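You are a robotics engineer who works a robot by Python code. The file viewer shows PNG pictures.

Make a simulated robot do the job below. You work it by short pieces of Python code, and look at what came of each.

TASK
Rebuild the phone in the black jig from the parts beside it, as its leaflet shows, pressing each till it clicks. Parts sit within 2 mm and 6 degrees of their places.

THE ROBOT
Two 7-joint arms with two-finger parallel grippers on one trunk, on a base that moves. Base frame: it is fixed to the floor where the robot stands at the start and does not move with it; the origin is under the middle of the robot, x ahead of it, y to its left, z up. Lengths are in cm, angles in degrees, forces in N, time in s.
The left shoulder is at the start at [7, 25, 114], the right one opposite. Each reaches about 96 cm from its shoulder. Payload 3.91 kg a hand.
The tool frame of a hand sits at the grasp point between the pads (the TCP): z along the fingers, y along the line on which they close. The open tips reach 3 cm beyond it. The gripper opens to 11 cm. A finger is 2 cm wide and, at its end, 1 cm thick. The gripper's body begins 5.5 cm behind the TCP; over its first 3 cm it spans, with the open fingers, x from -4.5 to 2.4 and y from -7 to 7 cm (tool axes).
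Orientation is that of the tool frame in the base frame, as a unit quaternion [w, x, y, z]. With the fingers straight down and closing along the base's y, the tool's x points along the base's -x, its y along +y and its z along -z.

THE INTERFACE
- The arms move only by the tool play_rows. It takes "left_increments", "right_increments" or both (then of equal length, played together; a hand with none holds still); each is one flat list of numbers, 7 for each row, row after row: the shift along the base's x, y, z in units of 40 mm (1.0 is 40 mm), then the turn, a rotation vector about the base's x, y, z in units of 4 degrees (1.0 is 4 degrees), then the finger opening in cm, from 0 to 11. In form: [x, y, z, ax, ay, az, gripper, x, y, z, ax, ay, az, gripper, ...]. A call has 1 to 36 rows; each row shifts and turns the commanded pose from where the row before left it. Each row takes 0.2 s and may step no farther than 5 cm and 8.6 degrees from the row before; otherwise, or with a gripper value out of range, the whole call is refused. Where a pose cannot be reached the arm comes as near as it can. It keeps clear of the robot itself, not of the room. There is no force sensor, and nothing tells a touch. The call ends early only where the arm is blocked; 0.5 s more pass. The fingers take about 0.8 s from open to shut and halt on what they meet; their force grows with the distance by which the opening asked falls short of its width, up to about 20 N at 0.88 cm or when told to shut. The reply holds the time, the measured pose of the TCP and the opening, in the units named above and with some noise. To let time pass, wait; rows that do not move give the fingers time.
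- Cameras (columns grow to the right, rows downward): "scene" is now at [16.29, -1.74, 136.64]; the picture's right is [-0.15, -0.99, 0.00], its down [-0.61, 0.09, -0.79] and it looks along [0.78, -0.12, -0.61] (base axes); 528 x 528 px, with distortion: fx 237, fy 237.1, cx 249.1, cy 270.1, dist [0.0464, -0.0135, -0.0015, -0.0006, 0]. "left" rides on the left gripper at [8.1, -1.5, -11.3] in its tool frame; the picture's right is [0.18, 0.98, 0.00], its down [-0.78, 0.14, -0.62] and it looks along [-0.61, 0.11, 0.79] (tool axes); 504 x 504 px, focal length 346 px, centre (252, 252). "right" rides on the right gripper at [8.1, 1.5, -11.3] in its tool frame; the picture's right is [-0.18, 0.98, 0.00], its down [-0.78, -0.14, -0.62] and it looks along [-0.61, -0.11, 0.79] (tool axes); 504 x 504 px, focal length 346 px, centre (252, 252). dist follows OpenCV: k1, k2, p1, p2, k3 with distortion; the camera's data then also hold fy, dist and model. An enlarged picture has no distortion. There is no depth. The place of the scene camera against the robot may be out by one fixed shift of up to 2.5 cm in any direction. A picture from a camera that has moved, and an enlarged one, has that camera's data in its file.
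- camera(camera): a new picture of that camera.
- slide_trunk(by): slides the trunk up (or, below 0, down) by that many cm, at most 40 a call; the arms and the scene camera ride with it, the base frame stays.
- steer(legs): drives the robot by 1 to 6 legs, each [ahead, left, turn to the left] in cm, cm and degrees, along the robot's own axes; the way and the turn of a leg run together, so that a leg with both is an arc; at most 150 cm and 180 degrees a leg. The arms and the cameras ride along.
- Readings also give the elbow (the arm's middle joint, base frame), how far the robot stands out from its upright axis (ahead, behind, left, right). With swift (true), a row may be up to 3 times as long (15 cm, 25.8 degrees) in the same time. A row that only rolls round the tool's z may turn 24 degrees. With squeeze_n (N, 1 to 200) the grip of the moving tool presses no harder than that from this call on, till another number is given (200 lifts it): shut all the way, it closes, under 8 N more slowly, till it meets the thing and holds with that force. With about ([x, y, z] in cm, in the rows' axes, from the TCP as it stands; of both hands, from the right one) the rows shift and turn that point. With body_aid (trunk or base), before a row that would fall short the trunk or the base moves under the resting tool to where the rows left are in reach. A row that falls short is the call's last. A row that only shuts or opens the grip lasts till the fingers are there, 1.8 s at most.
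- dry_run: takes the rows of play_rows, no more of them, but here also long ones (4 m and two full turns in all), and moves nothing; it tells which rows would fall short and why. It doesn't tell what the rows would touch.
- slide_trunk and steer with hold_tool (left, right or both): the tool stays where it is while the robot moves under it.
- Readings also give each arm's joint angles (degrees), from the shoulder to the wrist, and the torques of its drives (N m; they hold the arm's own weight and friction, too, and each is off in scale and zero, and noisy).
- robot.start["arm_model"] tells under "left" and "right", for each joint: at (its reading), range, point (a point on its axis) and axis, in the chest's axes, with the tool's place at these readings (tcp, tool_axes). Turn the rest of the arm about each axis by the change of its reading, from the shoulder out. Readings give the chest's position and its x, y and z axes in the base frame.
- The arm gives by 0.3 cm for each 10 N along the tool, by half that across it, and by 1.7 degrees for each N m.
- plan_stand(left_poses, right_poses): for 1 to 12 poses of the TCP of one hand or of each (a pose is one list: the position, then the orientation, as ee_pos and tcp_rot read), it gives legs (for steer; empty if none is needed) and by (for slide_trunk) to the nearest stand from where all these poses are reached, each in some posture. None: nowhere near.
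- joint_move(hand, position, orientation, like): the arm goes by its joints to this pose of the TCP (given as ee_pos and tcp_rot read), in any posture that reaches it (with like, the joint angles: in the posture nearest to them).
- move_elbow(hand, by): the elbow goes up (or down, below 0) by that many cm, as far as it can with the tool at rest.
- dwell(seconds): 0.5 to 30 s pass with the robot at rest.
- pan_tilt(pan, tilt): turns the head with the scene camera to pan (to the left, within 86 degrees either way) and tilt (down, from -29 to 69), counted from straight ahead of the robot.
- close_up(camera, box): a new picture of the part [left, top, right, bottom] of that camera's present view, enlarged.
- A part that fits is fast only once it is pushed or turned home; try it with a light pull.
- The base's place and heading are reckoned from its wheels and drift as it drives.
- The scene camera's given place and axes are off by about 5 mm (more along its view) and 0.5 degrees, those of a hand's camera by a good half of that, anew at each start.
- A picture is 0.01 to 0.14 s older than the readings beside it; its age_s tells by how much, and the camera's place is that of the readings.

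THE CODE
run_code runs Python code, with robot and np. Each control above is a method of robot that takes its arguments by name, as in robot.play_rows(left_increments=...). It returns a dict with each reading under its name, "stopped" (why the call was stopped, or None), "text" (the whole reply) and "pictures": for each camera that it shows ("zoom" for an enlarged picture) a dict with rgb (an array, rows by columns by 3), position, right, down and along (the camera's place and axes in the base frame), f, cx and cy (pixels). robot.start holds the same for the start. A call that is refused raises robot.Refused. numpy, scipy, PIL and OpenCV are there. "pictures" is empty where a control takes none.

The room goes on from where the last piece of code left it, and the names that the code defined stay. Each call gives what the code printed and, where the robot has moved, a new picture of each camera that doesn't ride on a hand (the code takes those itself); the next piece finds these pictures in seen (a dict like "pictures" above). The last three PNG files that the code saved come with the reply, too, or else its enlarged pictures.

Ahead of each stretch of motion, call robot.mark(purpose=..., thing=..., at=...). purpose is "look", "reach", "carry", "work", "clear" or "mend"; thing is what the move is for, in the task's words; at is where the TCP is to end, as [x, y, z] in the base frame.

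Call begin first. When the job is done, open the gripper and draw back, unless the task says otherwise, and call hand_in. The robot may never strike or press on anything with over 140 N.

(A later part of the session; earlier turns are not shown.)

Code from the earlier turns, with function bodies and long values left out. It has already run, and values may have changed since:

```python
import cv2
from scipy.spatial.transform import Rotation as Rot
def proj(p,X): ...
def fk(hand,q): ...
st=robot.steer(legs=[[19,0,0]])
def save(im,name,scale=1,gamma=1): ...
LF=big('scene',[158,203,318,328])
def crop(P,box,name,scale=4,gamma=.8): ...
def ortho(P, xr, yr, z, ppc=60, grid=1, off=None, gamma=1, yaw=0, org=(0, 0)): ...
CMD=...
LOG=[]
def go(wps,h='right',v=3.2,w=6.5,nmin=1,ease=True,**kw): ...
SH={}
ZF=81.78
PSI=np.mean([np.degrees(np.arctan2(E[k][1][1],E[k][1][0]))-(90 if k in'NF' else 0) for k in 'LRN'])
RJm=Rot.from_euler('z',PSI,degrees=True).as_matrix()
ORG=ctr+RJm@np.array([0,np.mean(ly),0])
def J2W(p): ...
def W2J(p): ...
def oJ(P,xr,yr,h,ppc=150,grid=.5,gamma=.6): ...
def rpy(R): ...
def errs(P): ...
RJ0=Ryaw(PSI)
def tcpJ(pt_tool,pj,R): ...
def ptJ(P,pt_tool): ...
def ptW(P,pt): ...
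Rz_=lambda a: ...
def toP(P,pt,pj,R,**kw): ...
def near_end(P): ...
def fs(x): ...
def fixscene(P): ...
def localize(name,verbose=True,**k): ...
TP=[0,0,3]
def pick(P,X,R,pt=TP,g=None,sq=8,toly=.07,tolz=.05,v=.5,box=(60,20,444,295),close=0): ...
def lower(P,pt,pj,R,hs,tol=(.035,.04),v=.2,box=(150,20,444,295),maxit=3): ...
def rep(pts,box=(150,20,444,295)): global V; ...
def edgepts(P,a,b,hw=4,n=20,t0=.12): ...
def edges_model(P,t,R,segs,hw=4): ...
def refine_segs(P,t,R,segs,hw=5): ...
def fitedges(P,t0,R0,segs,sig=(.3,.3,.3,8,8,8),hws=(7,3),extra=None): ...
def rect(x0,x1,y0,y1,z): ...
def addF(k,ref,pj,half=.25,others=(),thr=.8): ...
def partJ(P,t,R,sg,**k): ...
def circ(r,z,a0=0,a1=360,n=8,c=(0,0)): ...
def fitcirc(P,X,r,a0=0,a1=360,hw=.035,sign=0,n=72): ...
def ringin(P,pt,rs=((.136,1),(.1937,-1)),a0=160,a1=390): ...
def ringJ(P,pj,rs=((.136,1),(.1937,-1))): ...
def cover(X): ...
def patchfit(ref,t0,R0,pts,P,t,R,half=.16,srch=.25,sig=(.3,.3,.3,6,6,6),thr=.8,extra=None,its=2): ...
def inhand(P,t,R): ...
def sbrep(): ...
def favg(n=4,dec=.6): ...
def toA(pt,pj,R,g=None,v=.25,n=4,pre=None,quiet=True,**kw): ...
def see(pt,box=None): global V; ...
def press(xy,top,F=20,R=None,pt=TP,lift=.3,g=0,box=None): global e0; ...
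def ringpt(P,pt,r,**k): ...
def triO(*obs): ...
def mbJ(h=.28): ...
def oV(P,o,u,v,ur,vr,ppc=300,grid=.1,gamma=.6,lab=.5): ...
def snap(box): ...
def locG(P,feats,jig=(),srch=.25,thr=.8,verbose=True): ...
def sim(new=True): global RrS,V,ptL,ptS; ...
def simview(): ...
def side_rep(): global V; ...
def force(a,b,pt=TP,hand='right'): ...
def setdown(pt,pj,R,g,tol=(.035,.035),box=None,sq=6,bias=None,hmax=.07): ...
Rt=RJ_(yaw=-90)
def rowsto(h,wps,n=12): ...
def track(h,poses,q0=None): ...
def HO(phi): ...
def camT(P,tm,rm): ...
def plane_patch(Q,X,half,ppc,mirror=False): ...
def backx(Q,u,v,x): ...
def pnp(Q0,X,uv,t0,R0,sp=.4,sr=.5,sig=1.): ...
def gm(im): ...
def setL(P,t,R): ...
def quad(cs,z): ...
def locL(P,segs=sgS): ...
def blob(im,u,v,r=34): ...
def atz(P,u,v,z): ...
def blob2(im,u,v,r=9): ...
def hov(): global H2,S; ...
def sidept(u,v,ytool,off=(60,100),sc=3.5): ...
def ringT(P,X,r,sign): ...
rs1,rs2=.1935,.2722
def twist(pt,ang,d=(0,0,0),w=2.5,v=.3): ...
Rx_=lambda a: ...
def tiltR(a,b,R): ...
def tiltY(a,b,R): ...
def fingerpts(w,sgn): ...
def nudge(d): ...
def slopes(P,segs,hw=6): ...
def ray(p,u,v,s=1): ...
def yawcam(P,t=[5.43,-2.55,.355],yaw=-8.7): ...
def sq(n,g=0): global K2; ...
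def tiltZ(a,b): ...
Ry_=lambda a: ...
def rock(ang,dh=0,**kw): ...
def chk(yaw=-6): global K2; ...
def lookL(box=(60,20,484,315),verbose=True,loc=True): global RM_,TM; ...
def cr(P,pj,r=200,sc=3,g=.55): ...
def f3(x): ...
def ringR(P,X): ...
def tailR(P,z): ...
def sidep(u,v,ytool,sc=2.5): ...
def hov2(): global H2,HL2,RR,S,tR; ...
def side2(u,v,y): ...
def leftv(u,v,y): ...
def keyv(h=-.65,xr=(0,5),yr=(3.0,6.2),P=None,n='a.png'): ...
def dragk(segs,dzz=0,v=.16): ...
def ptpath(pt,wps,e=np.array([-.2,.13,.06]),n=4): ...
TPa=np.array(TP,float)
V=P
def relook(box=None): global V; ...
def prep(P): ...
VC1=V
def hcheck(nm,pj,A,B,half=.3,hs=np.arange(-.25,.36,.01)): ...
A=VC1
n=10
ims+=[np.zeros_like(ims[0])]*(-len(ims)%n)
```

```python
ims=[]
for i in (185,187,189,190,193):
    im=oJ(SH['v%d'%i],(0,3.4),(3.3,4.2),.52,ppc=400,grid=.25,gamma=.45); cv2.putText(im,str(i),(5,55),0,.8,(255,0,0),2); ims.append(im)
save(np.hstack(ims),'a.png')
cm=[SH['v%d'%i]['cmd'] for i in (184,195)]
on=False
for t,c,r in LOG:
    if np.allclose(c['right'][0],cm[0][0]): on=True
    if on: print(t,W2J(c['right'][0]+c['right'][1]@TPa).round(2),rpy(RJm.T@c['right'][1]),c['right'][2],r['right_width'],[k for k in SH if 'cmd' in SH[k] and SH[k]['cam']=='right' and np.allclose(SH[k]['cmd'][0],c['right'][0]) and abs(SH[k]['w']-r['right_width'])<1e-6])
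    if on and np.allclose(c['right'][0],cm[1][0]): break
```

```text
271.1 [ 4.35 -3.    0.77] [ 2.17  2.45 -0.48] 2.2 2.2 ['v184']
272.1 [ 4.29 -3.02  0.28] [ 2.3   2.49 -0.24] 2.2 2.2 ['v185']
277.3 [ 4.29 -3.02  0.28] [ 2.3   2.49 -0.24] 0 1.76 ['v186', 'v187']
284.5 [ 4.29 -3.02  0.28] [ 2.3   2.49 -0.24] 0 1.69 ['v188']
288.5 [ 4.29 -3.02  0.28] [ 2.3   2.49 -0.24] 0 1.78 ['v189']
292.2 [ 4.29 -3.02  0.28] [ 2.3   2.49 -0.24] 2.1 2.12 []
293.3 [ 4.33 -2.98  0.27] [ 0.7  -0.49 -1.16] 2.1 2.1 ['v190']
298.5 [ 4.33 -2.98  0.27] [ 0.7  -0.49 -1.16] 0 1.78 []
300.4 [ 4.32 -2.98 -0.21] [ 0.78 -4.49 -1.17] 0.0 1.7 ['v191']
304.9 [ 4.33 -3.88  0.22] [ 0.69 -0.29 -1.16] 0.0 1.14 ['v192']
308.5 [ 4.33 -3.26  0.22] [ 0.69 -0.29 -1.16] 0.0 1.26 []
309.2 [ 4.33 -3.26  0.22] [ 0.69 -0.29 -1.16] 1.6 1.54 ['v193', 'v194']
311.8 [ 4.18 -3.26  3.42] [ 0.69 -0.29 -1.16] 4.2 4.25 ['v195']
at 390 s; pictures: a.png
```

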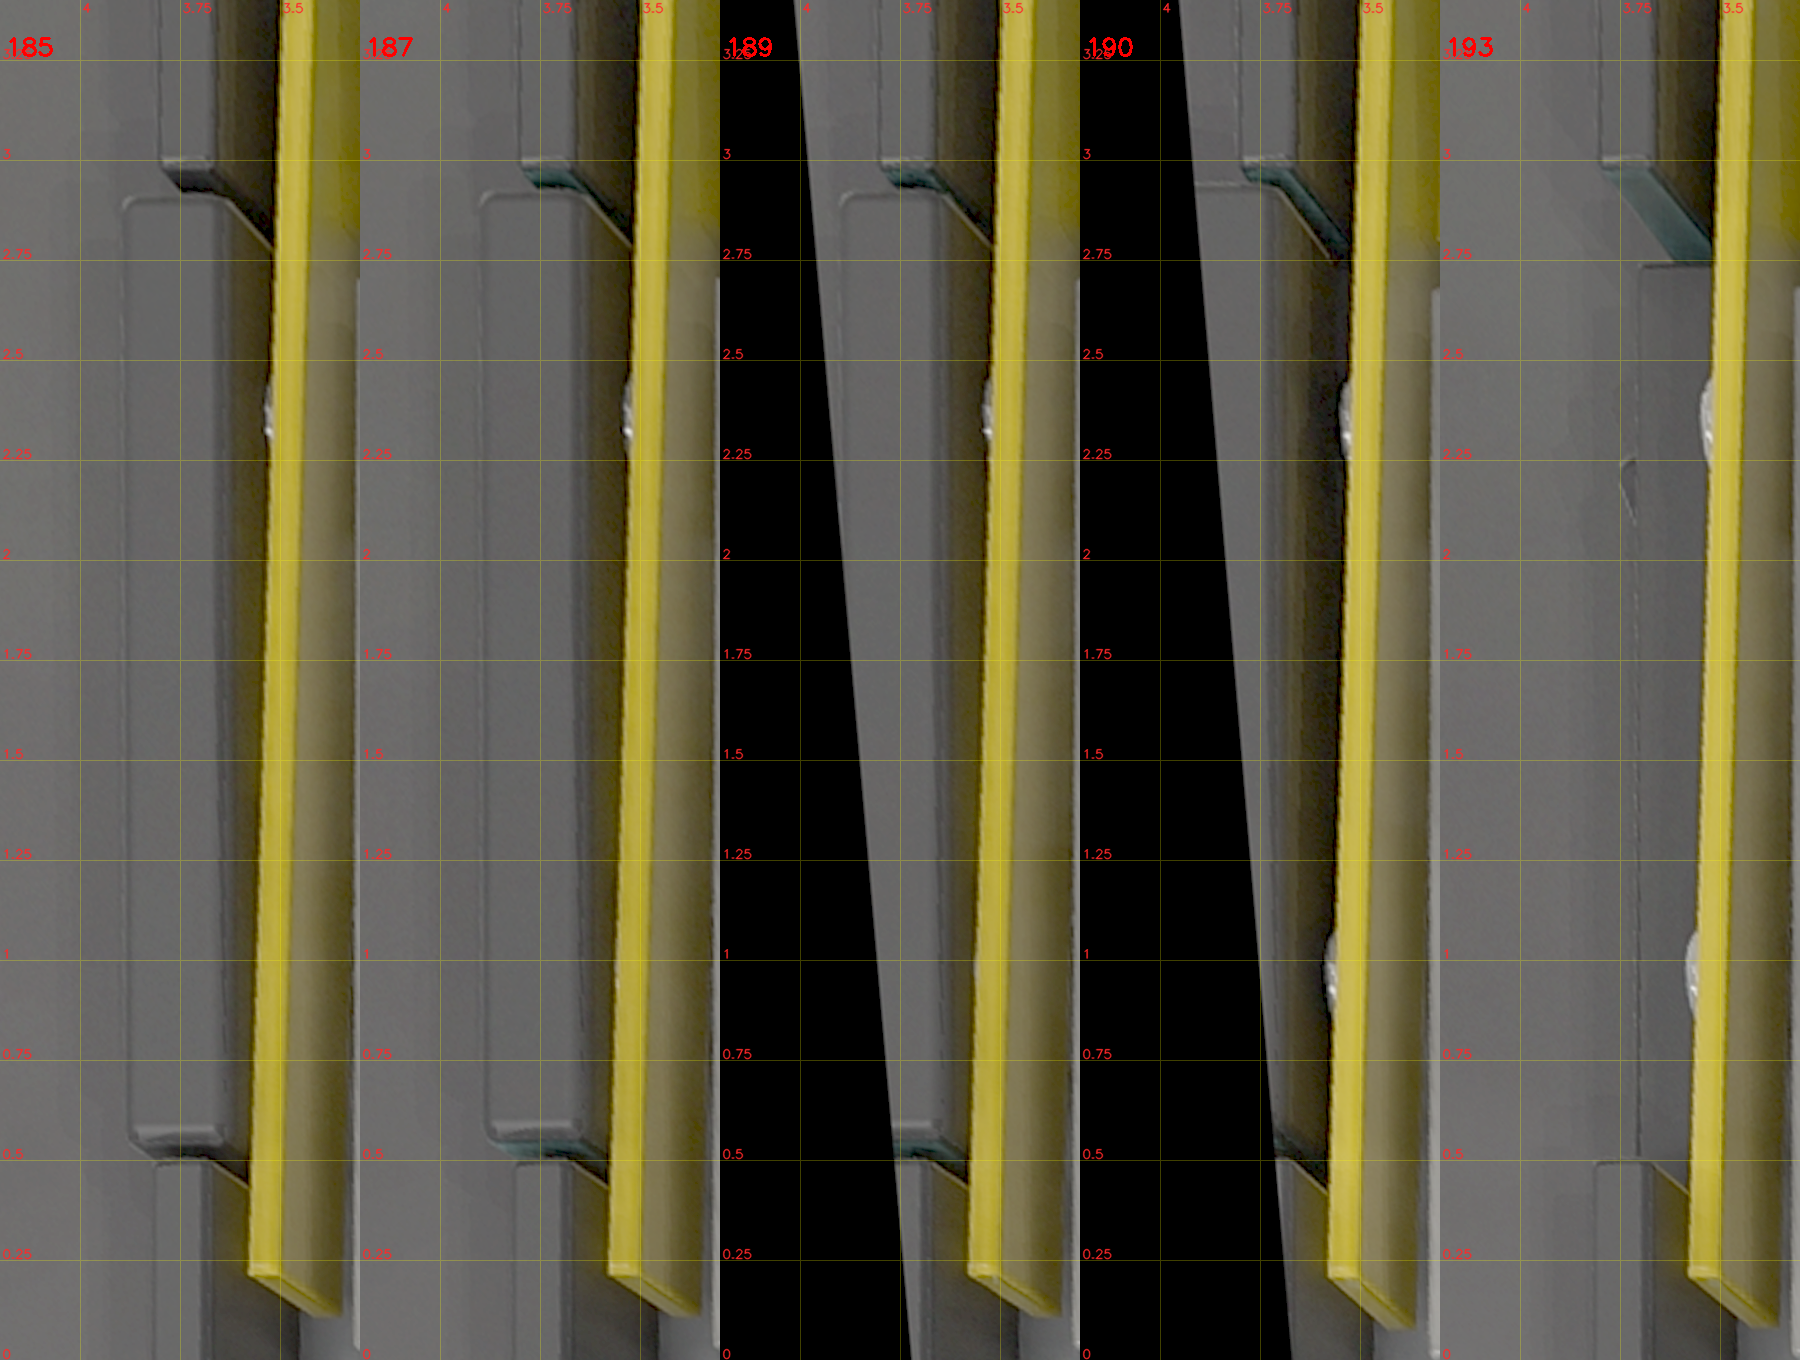

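```python
def shiftJ(A,B,pj,hx,hy,s=.12,ppc=200):
    T=cv2.GaussianBlur(ortho(A,(pj[0]-hx,pj[0]+hx),(pj[1]-hy,pj[1]+hy),ZF+pj[2],ppc,0,yaw=PSI,org=ORG[:2]).astype(np.float32),(0,0),1)
    I=cv2.GaussianBlur(ortho(B,(pj[0]-hx-s,pj[0]+hx+s),(pj[1]-hy-s,pj[1]+hy+s),ZF+pj[2],ppc,0,yaw=PSI,org=ORG[:2]).astype(np.float32),(0,0),1)
    if T.std()<1 or I.std()<1: return None
    r=cv2.matchTemplate(I,T,cv2.TM_CCOEFF_NORMED); i,j=np.unravel_index(r.argmax(),r.shape)
    if min(i,j)==0 or i==r.shape[0]-1 or j==r.shape[1]-1: return None
    di=.5*(r[i-1,j]-r[i+1,j])/(r[i-1,j]-2*r[i,j]+r[i+1,j]); dj=.5*(r[i,j-1]-r[i,j+1])/(r[i,j-1]-2*r[i,j]+r[i,j+1])
    return round(-(i+di-s*ppc)/ppc,3),round(-(j+dj-s*ppc)/ppc,3),round(float(r.max()),2)
PARTS={'motor':((-6.7,3.0,.35),.3,.3),'speaker':((-6.5,-1.55,.47),.25,.25),'sub':((-6.1,.5,.19),.35,.35),'board':((3.27,1.1,.17),.3,.3),'shield':((6.25,.75,.36),.12,.12),'shield2':((3.97,.75,.36),.1,.1),'ear':((7.52,.3,.32),.22,.5),'fcam':((7.52,-1.08,.45),.2,.2),'mcam':((6.97,-2.53,.56),.35,.35),
       'sim':((6.65,3.9,.35),.1,.1),'power':((1.55,-3.85,.52),.1,.1),'oflex':((1.1,-3.5,.44),.1,.1),'yflex':((.27,3.58,.44),.07,.07),'key':((2.88,3.87,.52),.07,.07),'post':((4.45,3.4,.465),.12,.12),'rail':((-.47,3.2,.22),.15,.15)}
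for a,bs in (('v185',('v187','v189','v190','v193','v195')),('v170',('v172','v178','v200','v206')),('v169',('v200',))):
    print('--',a,bs)
    for nm,(pj,hx,hy) in PARTS.items(): print('%-8s'%nm,*[str(shiftJ(SH[a],SH[b],pj,hx,hy)).replace('np.float64','') for b in bs])
save(np.zeros((20,20,3),np.uint8),'a.png')
```

```text
-- v185 ('v187', 'v189', 'v190', 'v193', 'v195')
motor    None None None None None
speaker  None None None None None
sub      None None None None None
board    ((0.001), (0.001), 1.0) ((0.002), (0.001), 1.0) ((-0.0), (0.001), 1.0) ((-0.002), (-0.004), 1.0) ((-0.0), (-0.005), 1.0)
shield   ((0.003), (0.0), 1.0) ((0.003), (0.001), 1.0) ((0.003), (0.001), 1.0) ((0.005), (0.001), 1.0) None
shield2  ((0.003), (0.001), 0.99) ((0.003), (0.001), 0.99) ((0.0), (0.001), 0.99) ((0.001), (-0.001), 0.99) ((0.003), (-0.001), 0.98)
ear      ((0.003), (-0.0), 0.8) ((0.007), (-0.0), 0.38) ((-0.002), (0.001), 0.65) ((0.008), (0.001), 0.69) None
fcam     ((0.002), (-0.08), 0.65) None ((-0.101), (-0.115), 0.16) None ((0.059), (0.106), 0.22)
mcam     ((0.006), (0.0), 0.98) ((0.005), (0.001), 0.35) ((0.005), (-0.001), 0.45) ((0.012), (-0.006), 0.37) ((0.007), (-0.001), 0.7)
sim      ((0.0), (-0.0), 0.99) ((-0.001), (-0.0), 0.99) ((0.003), (-0.002), 0.97) ((-0.004), (-0.001), 0.99) ((-0.006), (-0.005), 0.93)
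power    ((0.004), (0.0), 1.0) ((0.006), (-0.001), 0.99) ((0.004), (-0.001), 0.99) ((0.005), (-0.001), 0.99) ((0.004), (-0.0), 0.98)
oflex    ((0.005), (0.0), 0.99) ((0.005), (-0.001), 1.0) ((0.0), (0.005), 0.95) ((0.002), (0.003), 0.97) ((0.004), (0.0), 0.99)
yflex    ((0.001), (0.001), 1.0) ((-0.0), (0.0), 1.0) ((-0.001), (0.0), 0.99) ((-0.001), (-0.0), 1.0) ((-0.0), (0.0), 0.99)
key      ((0.012), (0.006), 0.96) ((0.011), (0.006), 0.95) ((0.048), (-0.075), 0.37) None ((-0.072), (-0.023), 0.43)
post     ((-0.0), (0.002), 1.0) ((-0.001), (0.002), 1.0) ((-0.001), (0.004), 1.0) ((-0.001), (0.003), 1.0) ((0.001), (0.003), 1.0)
rail     ((0.0), (0.001), 1.0) ((-0.0), (0.001), 1.0) ((-0.003), (0.002), 0.98) ((-0.002), (0.001), 0.98) ((0.001), (-0.001), 0.99)
-- v170 ('v172', 'v178', 'v200', 'v206')
motor    None None None None
speaker  None ((-0.002), (-0.004), 0.8) ((-0.006), (-0.005), 0.8) ((-0.005), (-0.005), 0.8)
sub      None None None None
board    ((0.001), (0.005), 1.0) ((-0.002), (0.002), 0.99) ((-0.003), (-0.007), 1.0) ((-0.004), (-0.007), 0.99)
shield   ((0.003), (0.006), 1.0) ((-0.001), (0.006), 0.99) ((-0.001), (0.0), 1.0) ((-0.003), (0.002), 0.99)
shield2  ((0.002), (0.006), 0.99) ((-0.003), (0.006), 0.98) ((-0.001), (-0.003), 0.98) ((-0.003), (-0.002), 0.99)
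ear      ((0.003), (0.005), 1.0) ((0.002), (0.003), 1.0) ((-0.003), (-0.003), 0.99) ((-0.003), (-0.002), 1.0)
fcam     ((0.005), (0.003), 0.99) ((0.001), (0.002), 0.98) ((-0.002), (-0.001), 0.93) ((-0.004), (0.002), 0.99)
mcam     ((0.009), (-0.003), 0.31) ((0.004), (-0.002), 0.67) ((0.06), (0.031), 0.07) ((-0.003), (0.0), 0.67)
sim      ((0.0), (0.008), 0.99) ((-0.004), (-0.001), 0.97) ((-0.005), (-0.008), 0.97) ((-0.008), (-0.006), 0.96)
power    ((-0.002), (-0.004), 1.0) None ((0.001), (0.002), 1.0) ((-0.087), (0.018), 0.36)
oflex    ((-0.001), (-0.001), 0.98) ((0.009), (0.031), 0.5) ((-0.002), (0.002), 0.97) ((-0.007), (0.005), 0.65)
yflex    ((0.002), (0.006), 0.99) ((-0.004), (0.001), 0.93) ((-0.002), (-0.006), 0.91) ((-0.002), (-0.006), 0.94)
key      ((0.001), (0.009), 0.99) ((0.01), (-0.001), 0.96) ((-0.014), (-0.032), 0.69) ((-0.018), (-0.074), 0.75)
post     ((0.002), (0.009), 1.0) ((-0.002), (0.003), 0.99) ((-0.0), (-0.006), 0.99) ((-0.001), (-0.006), 0.99)
rail     ((0.002), (0.006), 1.0) ((-0.004), (0.004), 0.99) ((-0.003), (-0.0), 0.99) ((-0.004), (-0.003), 0.99)
-- v169 ('v200',)
motor    None
speaker  ((-0.008), (-0.009), 0.99)
sub      ((-0.011), (-0.009), 0.99)
board    ((-0.002), (-0.007), 0.99)
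shield   ((-0.0), (-0.007), 0.99)
shield2  ((0.003), (-0.011), 0.97)
ear      ((0.002), (-0.003), 0.99)
fcam     ((-0.064), (-0.113), 0.27)
mcam     None
sim      ((-0.001), (0.001), 0.96)
power    ((0.069), (0.045), 0.11)
oflex    None
yflex    ((-0.007), (-0.006), 0.86)
key      ((-0.086), (-0.038), 0.54)
post     ((0.001), (-0.009), 0.99)
rail     ((-0.007), (-0.01), 0.99)
at 390 s; pictures: a.png
```

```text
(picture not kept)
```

```python
ims=[]
for i in list(range(52,178)):
    k='v%d'%i
    if k not in SH or 'T' not in SH[k]: continue
    P=SH[k]; uv=proj(P,J2W([.5,3.77,.5])); H,W=P['rgb'].shape[:2]
    if 40<uv[0]<W-40 and 40<uv[1]<H-40 and np.linalg.norm(ptJ(P,TP)[:2])<10:
        im=oJ(P,(.25,.85),(3.45,4.05),.52,ppc=330,grid=0,gamma=.42); cv2.putText(im,str(i),(5,20),0,.6,(255,0,0),2); ims.append(im)
n=9; ims+=[np.zeros_like(ims[0])]*(-len(ims)%n)
save(np.vstack([np.hstack(ims[i:i+n]) for i in range(0,len(ims),n)]),'a.png')
crop(LF,(520,60,900,270),'b.png',4.5)
```

```text
at 390 s; pictures: a.png, b.png
```

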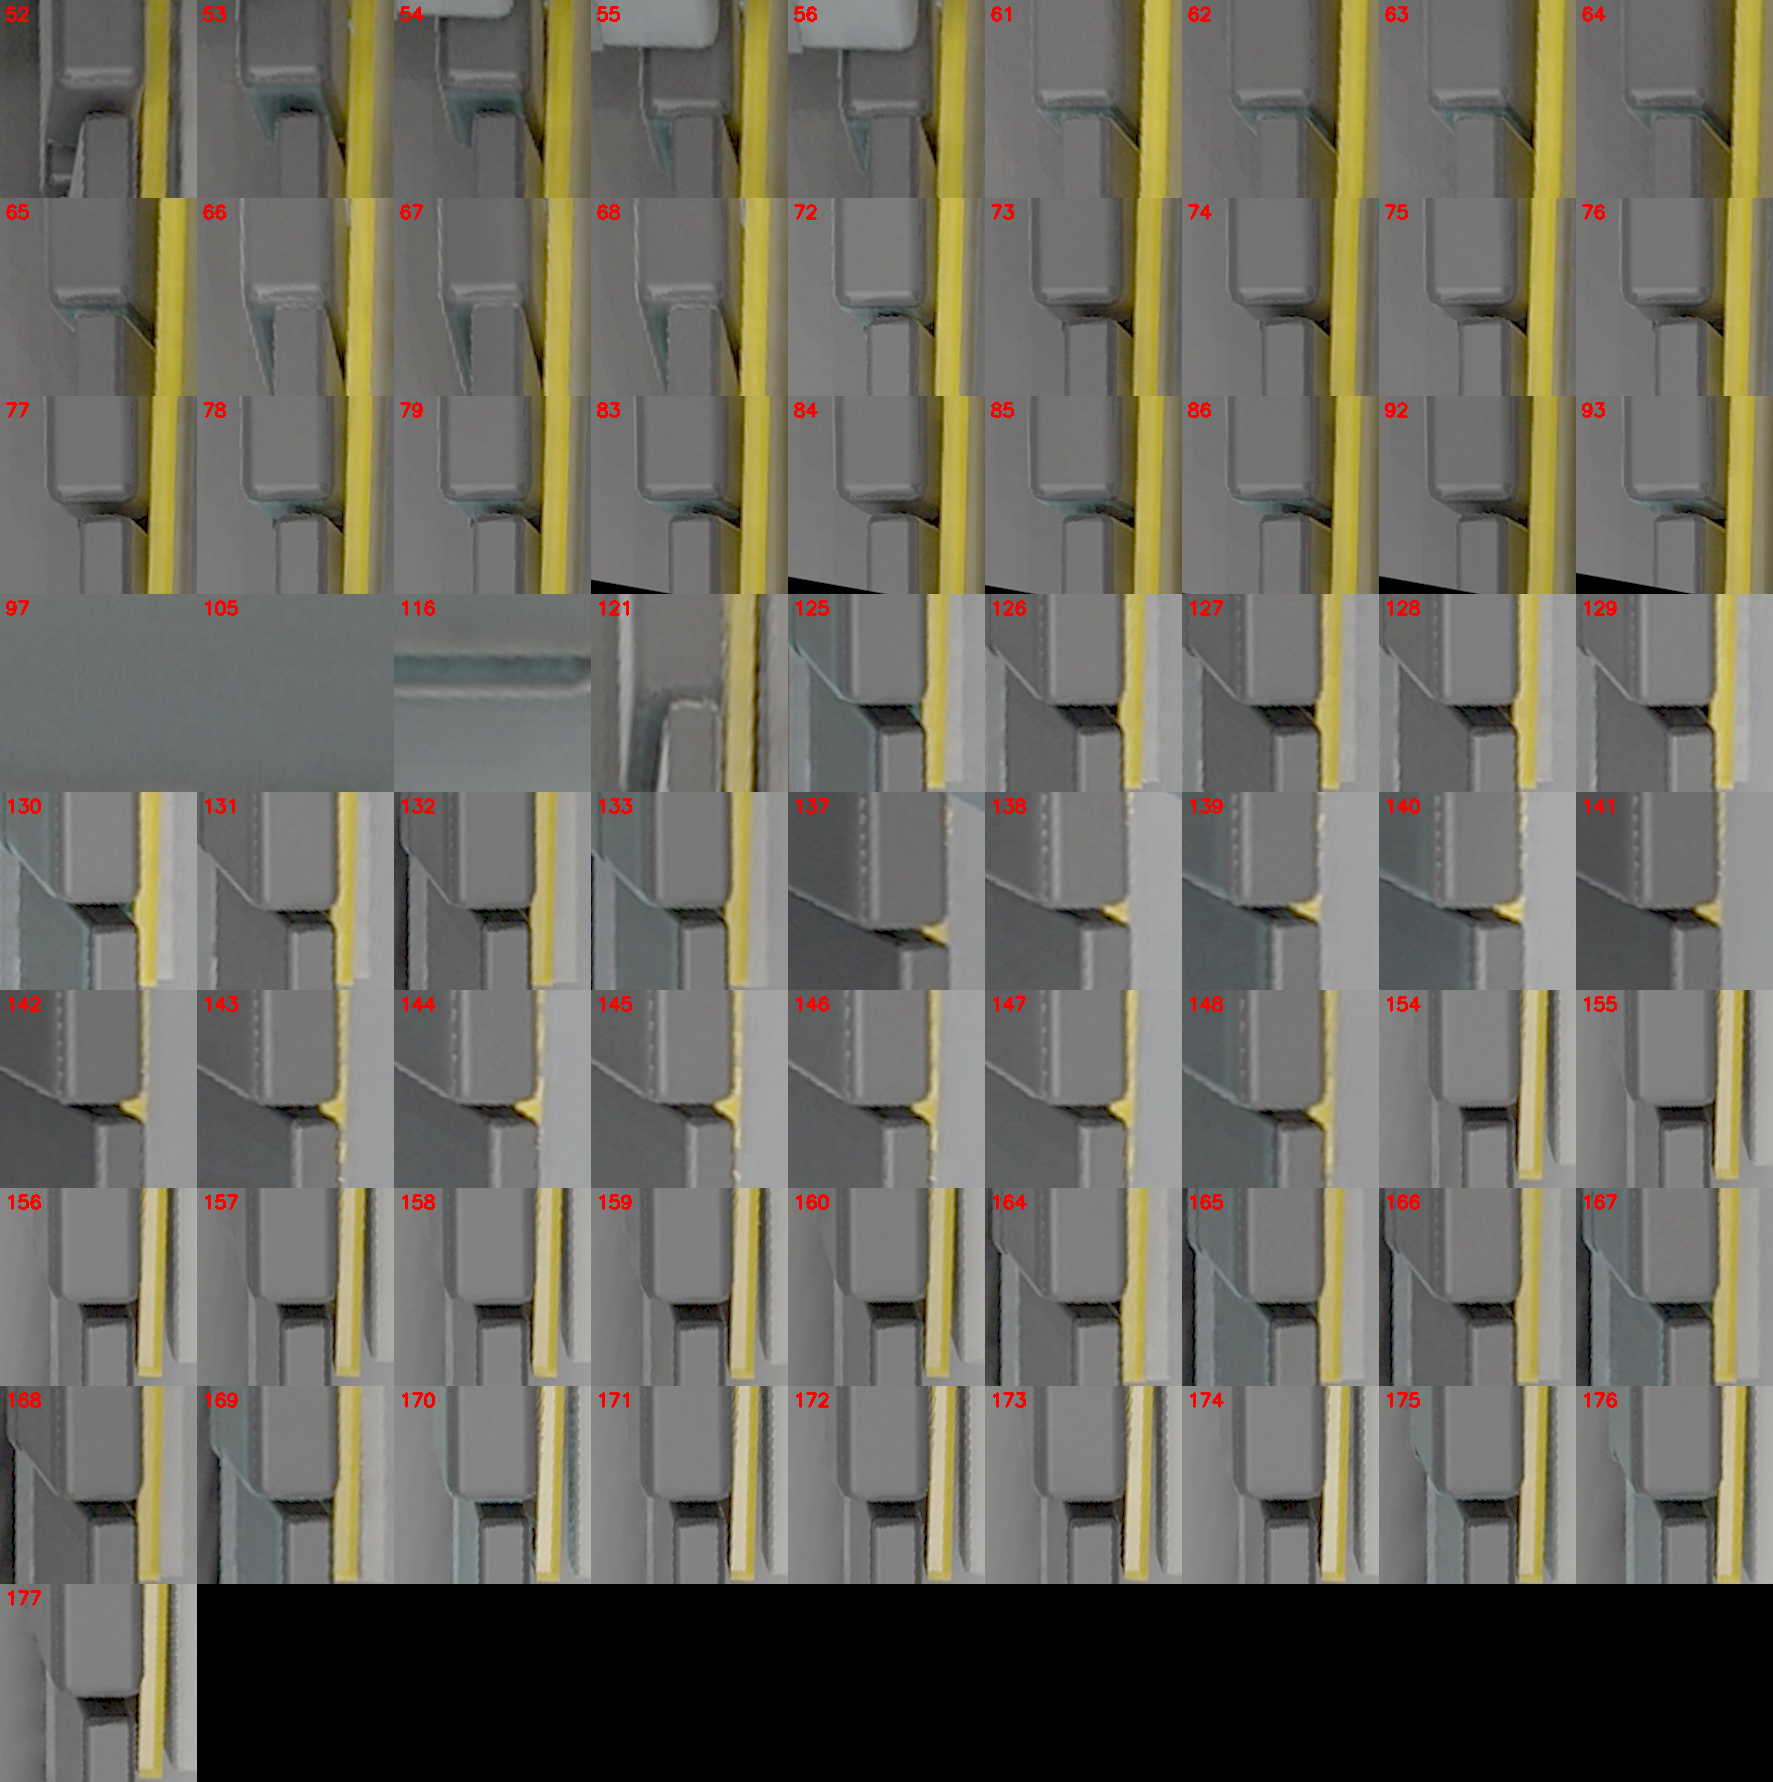

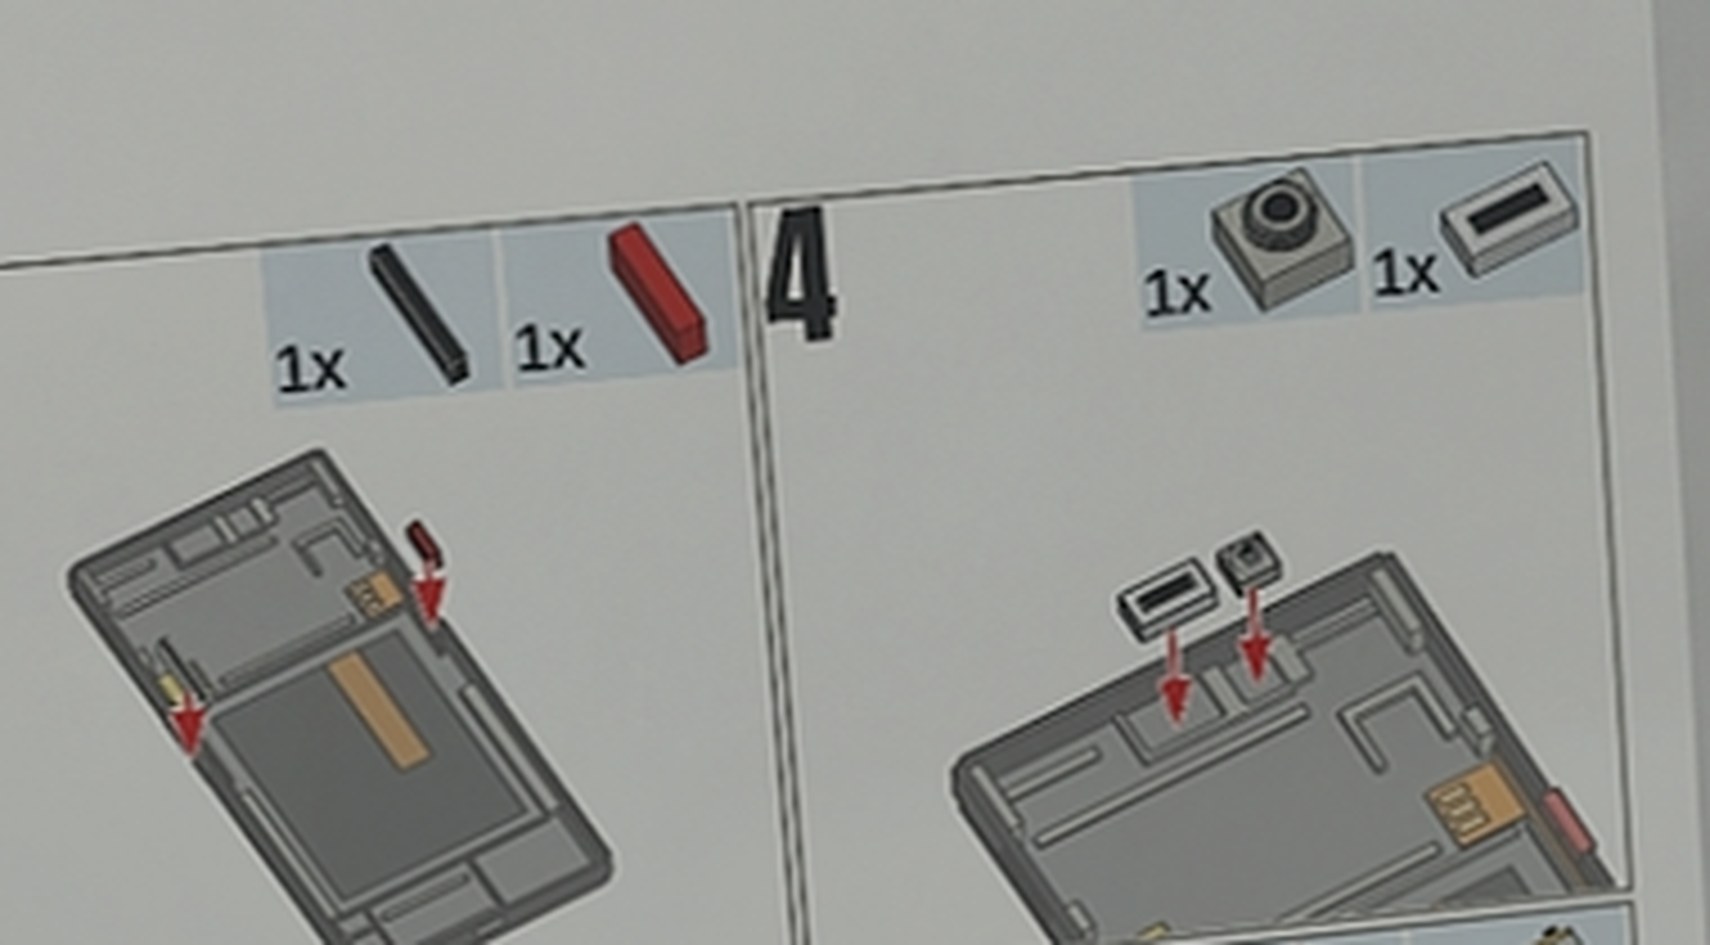

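```python
import io,contextlib
def logidx(P):
    c=[i for i,(t,cm,r) in enumerate(LOG) if np.allclose(cm['right'][0],P['cmd'][0]) and np.allclose(cm['right'][1],P['cmd'][1]) and abs(r['right_width']-P['w'])<1e-6]
    return c[-1] if c else None
def forceV(a,b,pt=TP):
    A,B=LOG[a][2],LOG[b][2]; q=np.array(B['right_joint angles']); dt=np.array(B['right_joint torques'])-A['right_joint torques']
    def P(q):
        t,R=fk('right',q)[:2]; return t+R@np.array(pt,float)
    J=np.array([(P(q+np.eye(7)[i]*.01)-P(q))/np.radians(.01)/100 for i in range(7)]); w=np.array([1,1,1,1.5,5,5,5.])[:,None]
    return np.linalg.lstsq(-J*w,dt*w[:,0],rcond=None)[0]
last=None
for k,P in SH.items():
    if 'T' not in P or P.get('cam')!='right' or 'cmd' not in P: continue
    q=ptJ(P,TP); i=logidx(P)
    if i is None or abs(q[1])>7 or abs(q[0])>9: continue
    ez=errs(P)[0][2]
    if ez<.12: last=(i,q); continue
    if ez>.25 and last: print(k,LOG[i][0],q.round(2),'w',P['w'],'ez %.2f'%ez,'F',forceV(last[0],i).round(1),'base dist %.1f'%np.linalg.norm(q-last[1]))
save(np.zeros((20,20,3),np.uint8),'a.png')
```

```text
v6 15.7 [1.69 3.53 0.26] w 0.04 ez 0.42 F [-0.2  1.   8.4] base dist 0.2
v11 19.7 [1.7  3.56 0.27] w 0.01 ez 0.28 F [-0.4  0.1  7.9] base dist 0.2
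v17 28.3 [4.03 3.6  0.1 ] w 1.03 ez 0.32 F [ 0.3 -0.4  8. ] base dist 0.3
v19 30.2 [4.01 3.61 0.08] w 1.02 ez 0.55 F [-1.  -0.3 12.9] base dist 0.4
v22 37.6 [1.67 1.91 0.28] w 3.02 ez 0.48 F [-0.4 -0.5  9.1] base dist 0.6
v35 61.6 [ 4.14 -3.55  0.47] w 0.85 ez 0.26 F [-0.3 -1.5  7.7] base dist 0.4
v36 62.0 [ 4.14 -3.55  0.46] w 0.85 ez 0.40 F [-0.4 -2.   9.8] base dist 0.4
v37 62.3 [ 4.13 -3.54  0.46] w 0.85 ez 0.55 F [-1.1 -2.2 11.8] base dist 0.4
v38 62.7 [ 4.13 -3.53  0.45] w 0.83 ez 0.69 F [-0.8 -2.8 15.2] base dist 0.4
v39 63.0 [ 4.13 -3.53  0.45] w 0.83 ez 0.83 F [-2.2 -3.  18.5] base dist 0.4
v54 81.8 [1.68 1.07 0.46] w 5.05 ez 0.33 F [-0.5 -0.3  8.8] base dist 0.3
v55 82.3 [1.67 1.07 0.36] w 5.05 ez 0.37 F [-1.9 -0.4 10.2] base dist 0.4
v56 82.7 [1.67 1.07 0.35] w 5.05 ez 0.50 F [-2.  -0.9 12.5] base dist 0.4
v67 96.9 [ 3.03 -0.98  0.68] w 4.88 ez 0.61 F [-1.3 -0.2 14.8] base dist 0.5
v79 110.6 [6.97 0.28 0.44] w 0.0 ez 0.32 F [-1.3 -0.5  9.6] base dist 0.4
v93 124.6 [ 6.98 -1.18  0.55] w 0.0 ez 0.42 F [-1.  -0.2  9.1] base dist 0.5
v100 133.9 [-6.77 -0.    0.32] w 0.77 ez 0.54 F [ 0.3 -0.1 11.8] base dist 0.2
v101 134.6 [-6.77 -0.    0.3 ] w 0.77 ez 0.82 F [-0.4 -1.  18.4] base dist 0.2
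v112 151.9 [-6.62 -2.06  0.55] w 0.0 ez 0.54 F [-1.2 -0.  14.4] base dist 0.2
v120 161.9 [-6.64  4.08  0.51] w 1.5 ez 0.54 F [-2.8 -0.3 14.1] base dist 1.3
v132 179.7 [ 5.08 -0.11  0.26] w 0.0 ez 0.52 F [-1.4 -1.  15.5] base dist 1.6
v160 212.7 [ 6.8  -2.34  0.7 ] w 0.0 ez 0.54 F [-0.9 -0.3 10.9] base dist 0.3
v167 223.2 [ 5.07 -0.09  0.46] w 0.01 ez 0.48 F [-1.3 -2.2 12.2] base dist 0.2
v168 223.7 [ 5.08 -0.09  0.45] w 0.01 ez 0.68 F [-2.8 -0.9 16.7] base dist 0.2
v175 254.4 [ 4.39 -2.4   0.62] w 1.5 ez 0.63 F [-0.1 -3.8 11.2] base dist 1.3
v191 300.4 [ 4.21 -2.93  0.28] w 1.7 ez 0.49 F [-2.3 -3.2 11.6] base dist 0.1
v208 349.2 [ 4.38 -2.08  0.58] w 1.49 ez 0.61 F [-0.9 -0.7 13.6] base dist 0.6
v233 386.4 [1.6  1.05 0.4 ] w 5.0 ez 0.33 F [-0.3 -1.   5.9] base dist 0.3
v234 387.2 [1.6  1.06 0.39] w 5.03 ez 0.52 F [ 0.  -0.9  9.5] base dist 0.3
v235 388.1 [1.6  1.06 0.39] w 5.03 ez 0.71 F [-3.   0.3 14.7] base dist 0.3
at 390 s; pictures: a.png
```

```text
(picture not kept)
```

```python
NP=np.array([-.55,-4.42,3.115]); e=np.array([-.2,.15,.06])
tg=J2W(tcpJ(NP,[1.9,3.77,.82],Rt))-e
robot.mark(purpose='work',thing='volume key',at=list((tg-[.3,0,.4]).round(1)))
go([(tg+[0,0,.8],Rz_(-.8)@Rt,8.0),(tg,None,None)],v=1.2,w=8,quiet=True)
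BW2=(20,20,484,320)
see(NP,BW2); i0=len(LOG)-1; VT0=V; print(st['right_width'])
save(V['rgb'],'a.png',scale=.65,gamma=.6)
```

```text
t 393.4 [1.913 3.848 0.877] [  0.06  -0.3  -90.44] e [-0.189  0.211  0.119]
8.04
at 393 s; pictures: scene, a.png
```

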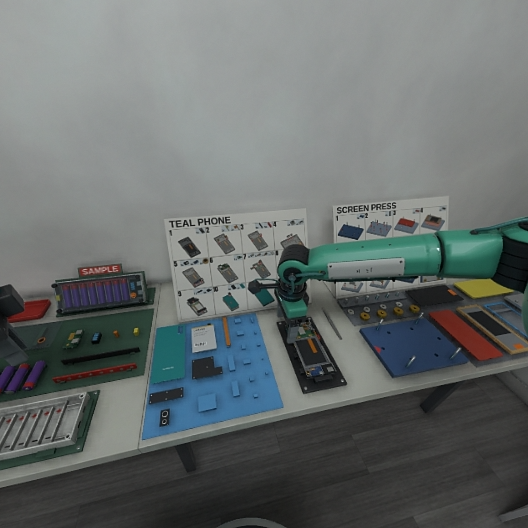

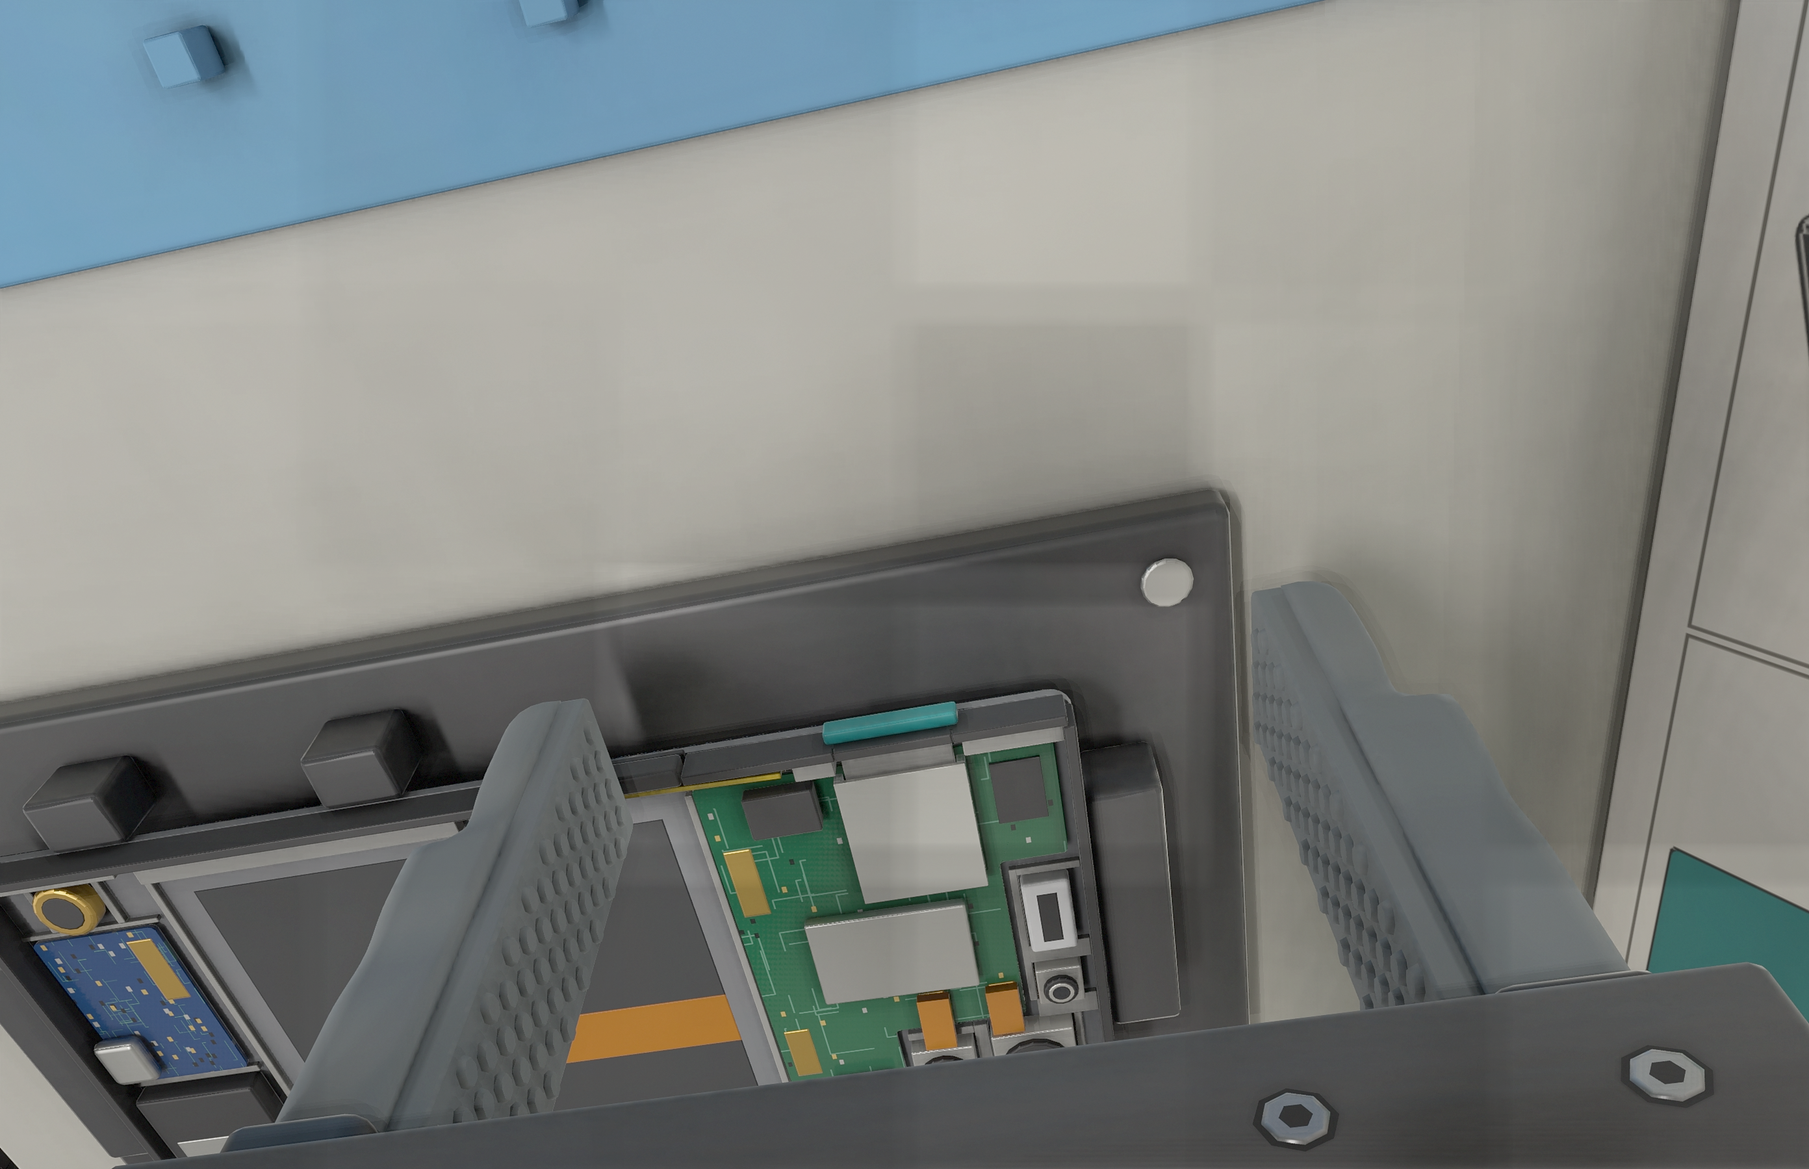

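```python
p=CMD['right'][0]+[0,0,-.45]
go([(p,None,None),(p+RJm@[-.32,0,0],None,None)],v=.15,quiet=True); see(NP,BW2); force(i0,len(LOG)-1,NP)
print('frame moved',(V['T'][0]-V['tcp'][0])-(VT0['T'][0]-VT0['tcp'][0]))
for nm,(pj,hx,hy) in {'key':((2.8,3.85,.52),.1,.1),'post':PARTS['post'],'wall':((3.08,3.72,.565),.1,.1)}.items(): print(nm,shiftJ(VT0,V,pj,hx,hy))
save(np.hstack([oJ(P,(2.2,3.4),(3.2,4.4),.52,ppc=600,grid=.1,gamma=.42) for P in (VT0,V)]),'a.png')
```

```text
t 395.1 [1.778 3.813 0.56 ] [ -0.04   0.39 -90.67] e [0.007 0.131 0.25 ]
395.1 [-3.08  0.1  -1.9   1.45  0.09  0.11  0.08] F [2.1 0.2 5.3] res [-0.08  0.17  0.33  0.77 -0.13  0.01  0.07]
frame moved [ 0.107 -0.036  0.041]
key (np.float64(0.007), np.float64(-0.006), 0.93)
post (np.float64(0.001), np.float64(0.002), 1.0)
wall (np.float64(0.003), np.float64(0.001), 0.88)
at 395 s; pictures: scene, a.png
```

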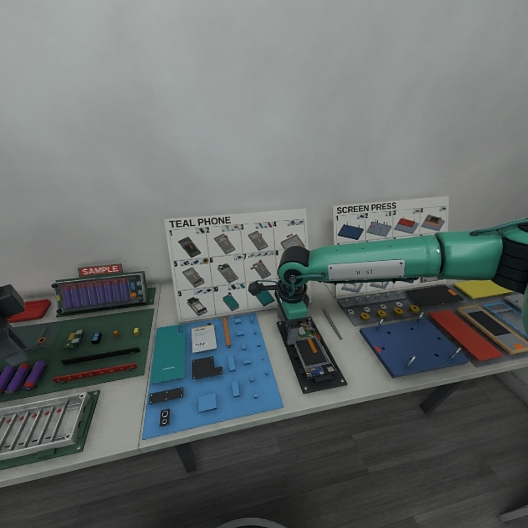

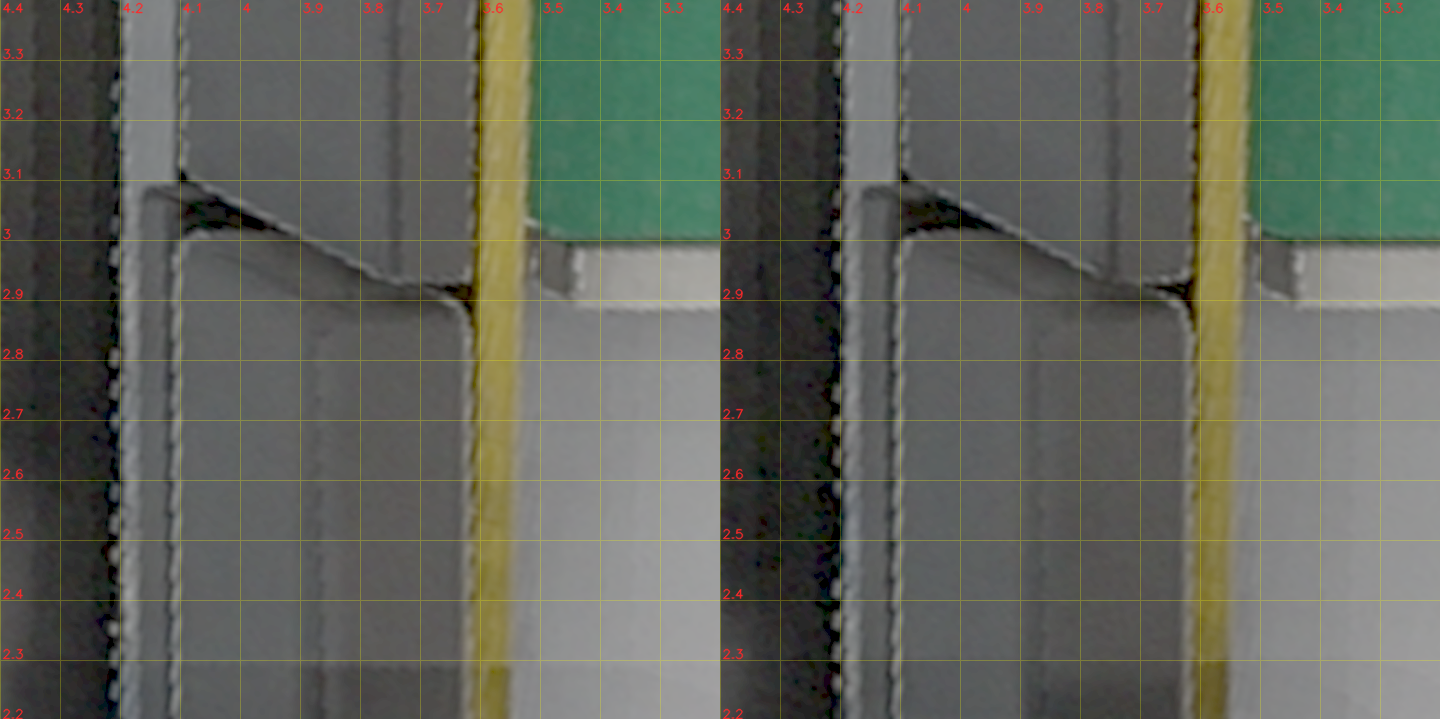

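```python
go([(CMD['right'][0]+RJm@[-.33,0,.03],None,None)],v=.15,quiet=True); see(NP,BW2); force(i0,len(LOG)-1,NP)
print('frame moved',(V['T'][0]-V['tcp'][0])-(VT0['T'][0]-VT0['tcp'][0]))
for nm,(pj,hx,hy) in {'key':((2.8,3.85,.52),.1,.1),'post':PARTS['post'],'wall':((3.08,3.72,.565),.1,.1)}.items(): print(nm,shiftJ(VT0,V,pj,hx,hy))
save(np.hstack([oJ(P,(2.2,3.4),(3.2,4.4),.52,ppc=600,grid=.1,gamma=.42) for P in (VT0,V)]),'a.png')
```

```text
t 396.0 [1.383 3.767 0.565] [ -0.01  -0.29 -90.66] e [-0.059  0.119  0.222]
396.0 [-2.18  0.06 -1.1   0.96 -0.01 -0.06  0.12] F [ 1.  -0.3  4. ] res [-0.12  0.27  0.34  0.59 -0.1   0.01  0.1 ]
frame moved [ 0.111 -0.025  0.013]
key (np.float64(0.002), np.float64(-0.008), 0.9)
post (np.float64(-0.001), np.float64(-0.0), 1.0)
wall (np.float64(0.022), np.float64(-0.001), 0.8)
at 396 s; pictures: scene, a.png
```

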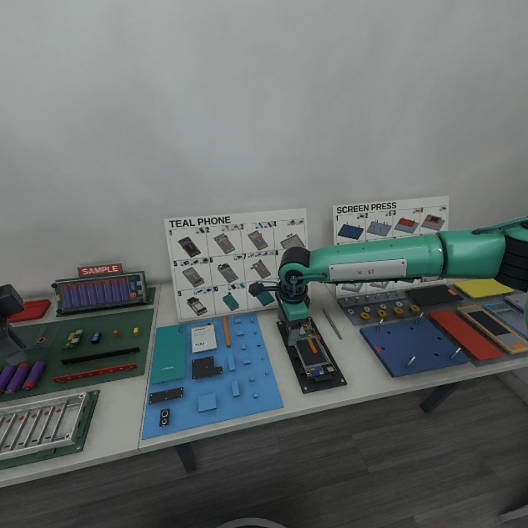

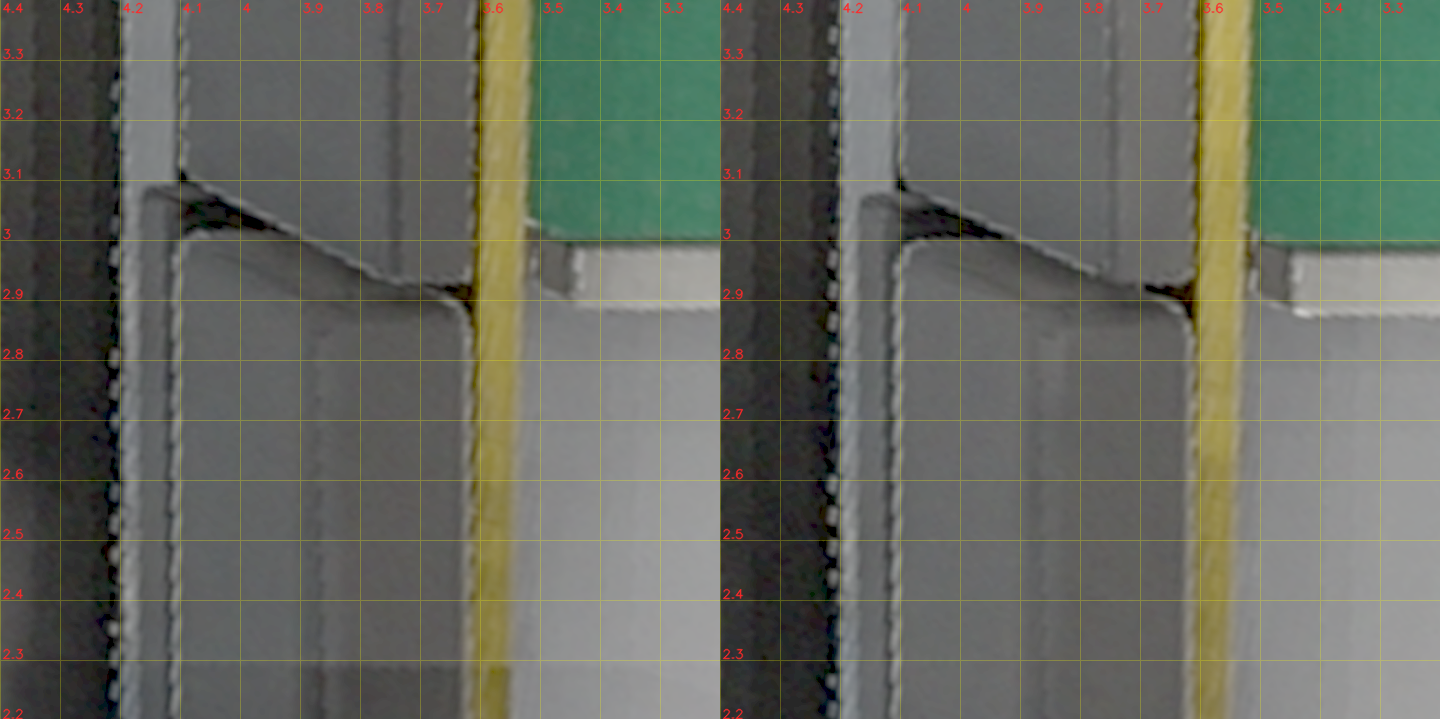

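```python
e=np.array([-.23,.16,.06]); p0=CMD['right'][0]
tg=J2W(tcpJ(TP,[1.95,0,.36],RJ0))-e
robot.mark(purpose='work',thing='volume key',at=list(tg.round(1)))
go([(p0+[0,0,1.0],None,None),(tg+[0,0,1.5],Rz_(-.6)@RJ0,8.6),(tg+[0,0,.7],None,None)],v=1.2,w=8,quiet=True)
q=see(TP,BW2)
go([(CMD['right'][0]+RJm@((np.array([1.95,0,.36])-q)*[.7,.7,1]),None,None)],v=.35,quiet=True); q=see(TP,BW2); VT0=V; i0=len(LOG)-1
def keys2(Ps): save(np.vstack([np.hstack([oJ(P,(.2,1.1),(3.3,4.2),.52,ppc=500,grid=.1,gamma=.42),oJ(P,(1.2,2.1),(-4.2,-3.3),.52,ppc=500,grid=.1,gamma=.42)]) for P in Ps]),'a.png')
keys2([V])
```

```text
t 399.4 [ 2.089 -0.11   1.061] [ 0.23  0.01 -0.57] e [-0.085  0.045  0.061]
t 400.5 [1.938 0.    0.408] [ 0.27  0.03 -0.61] e [-0.139  0.073  0.109]
at 401 s; pictures: scene, a.png
```

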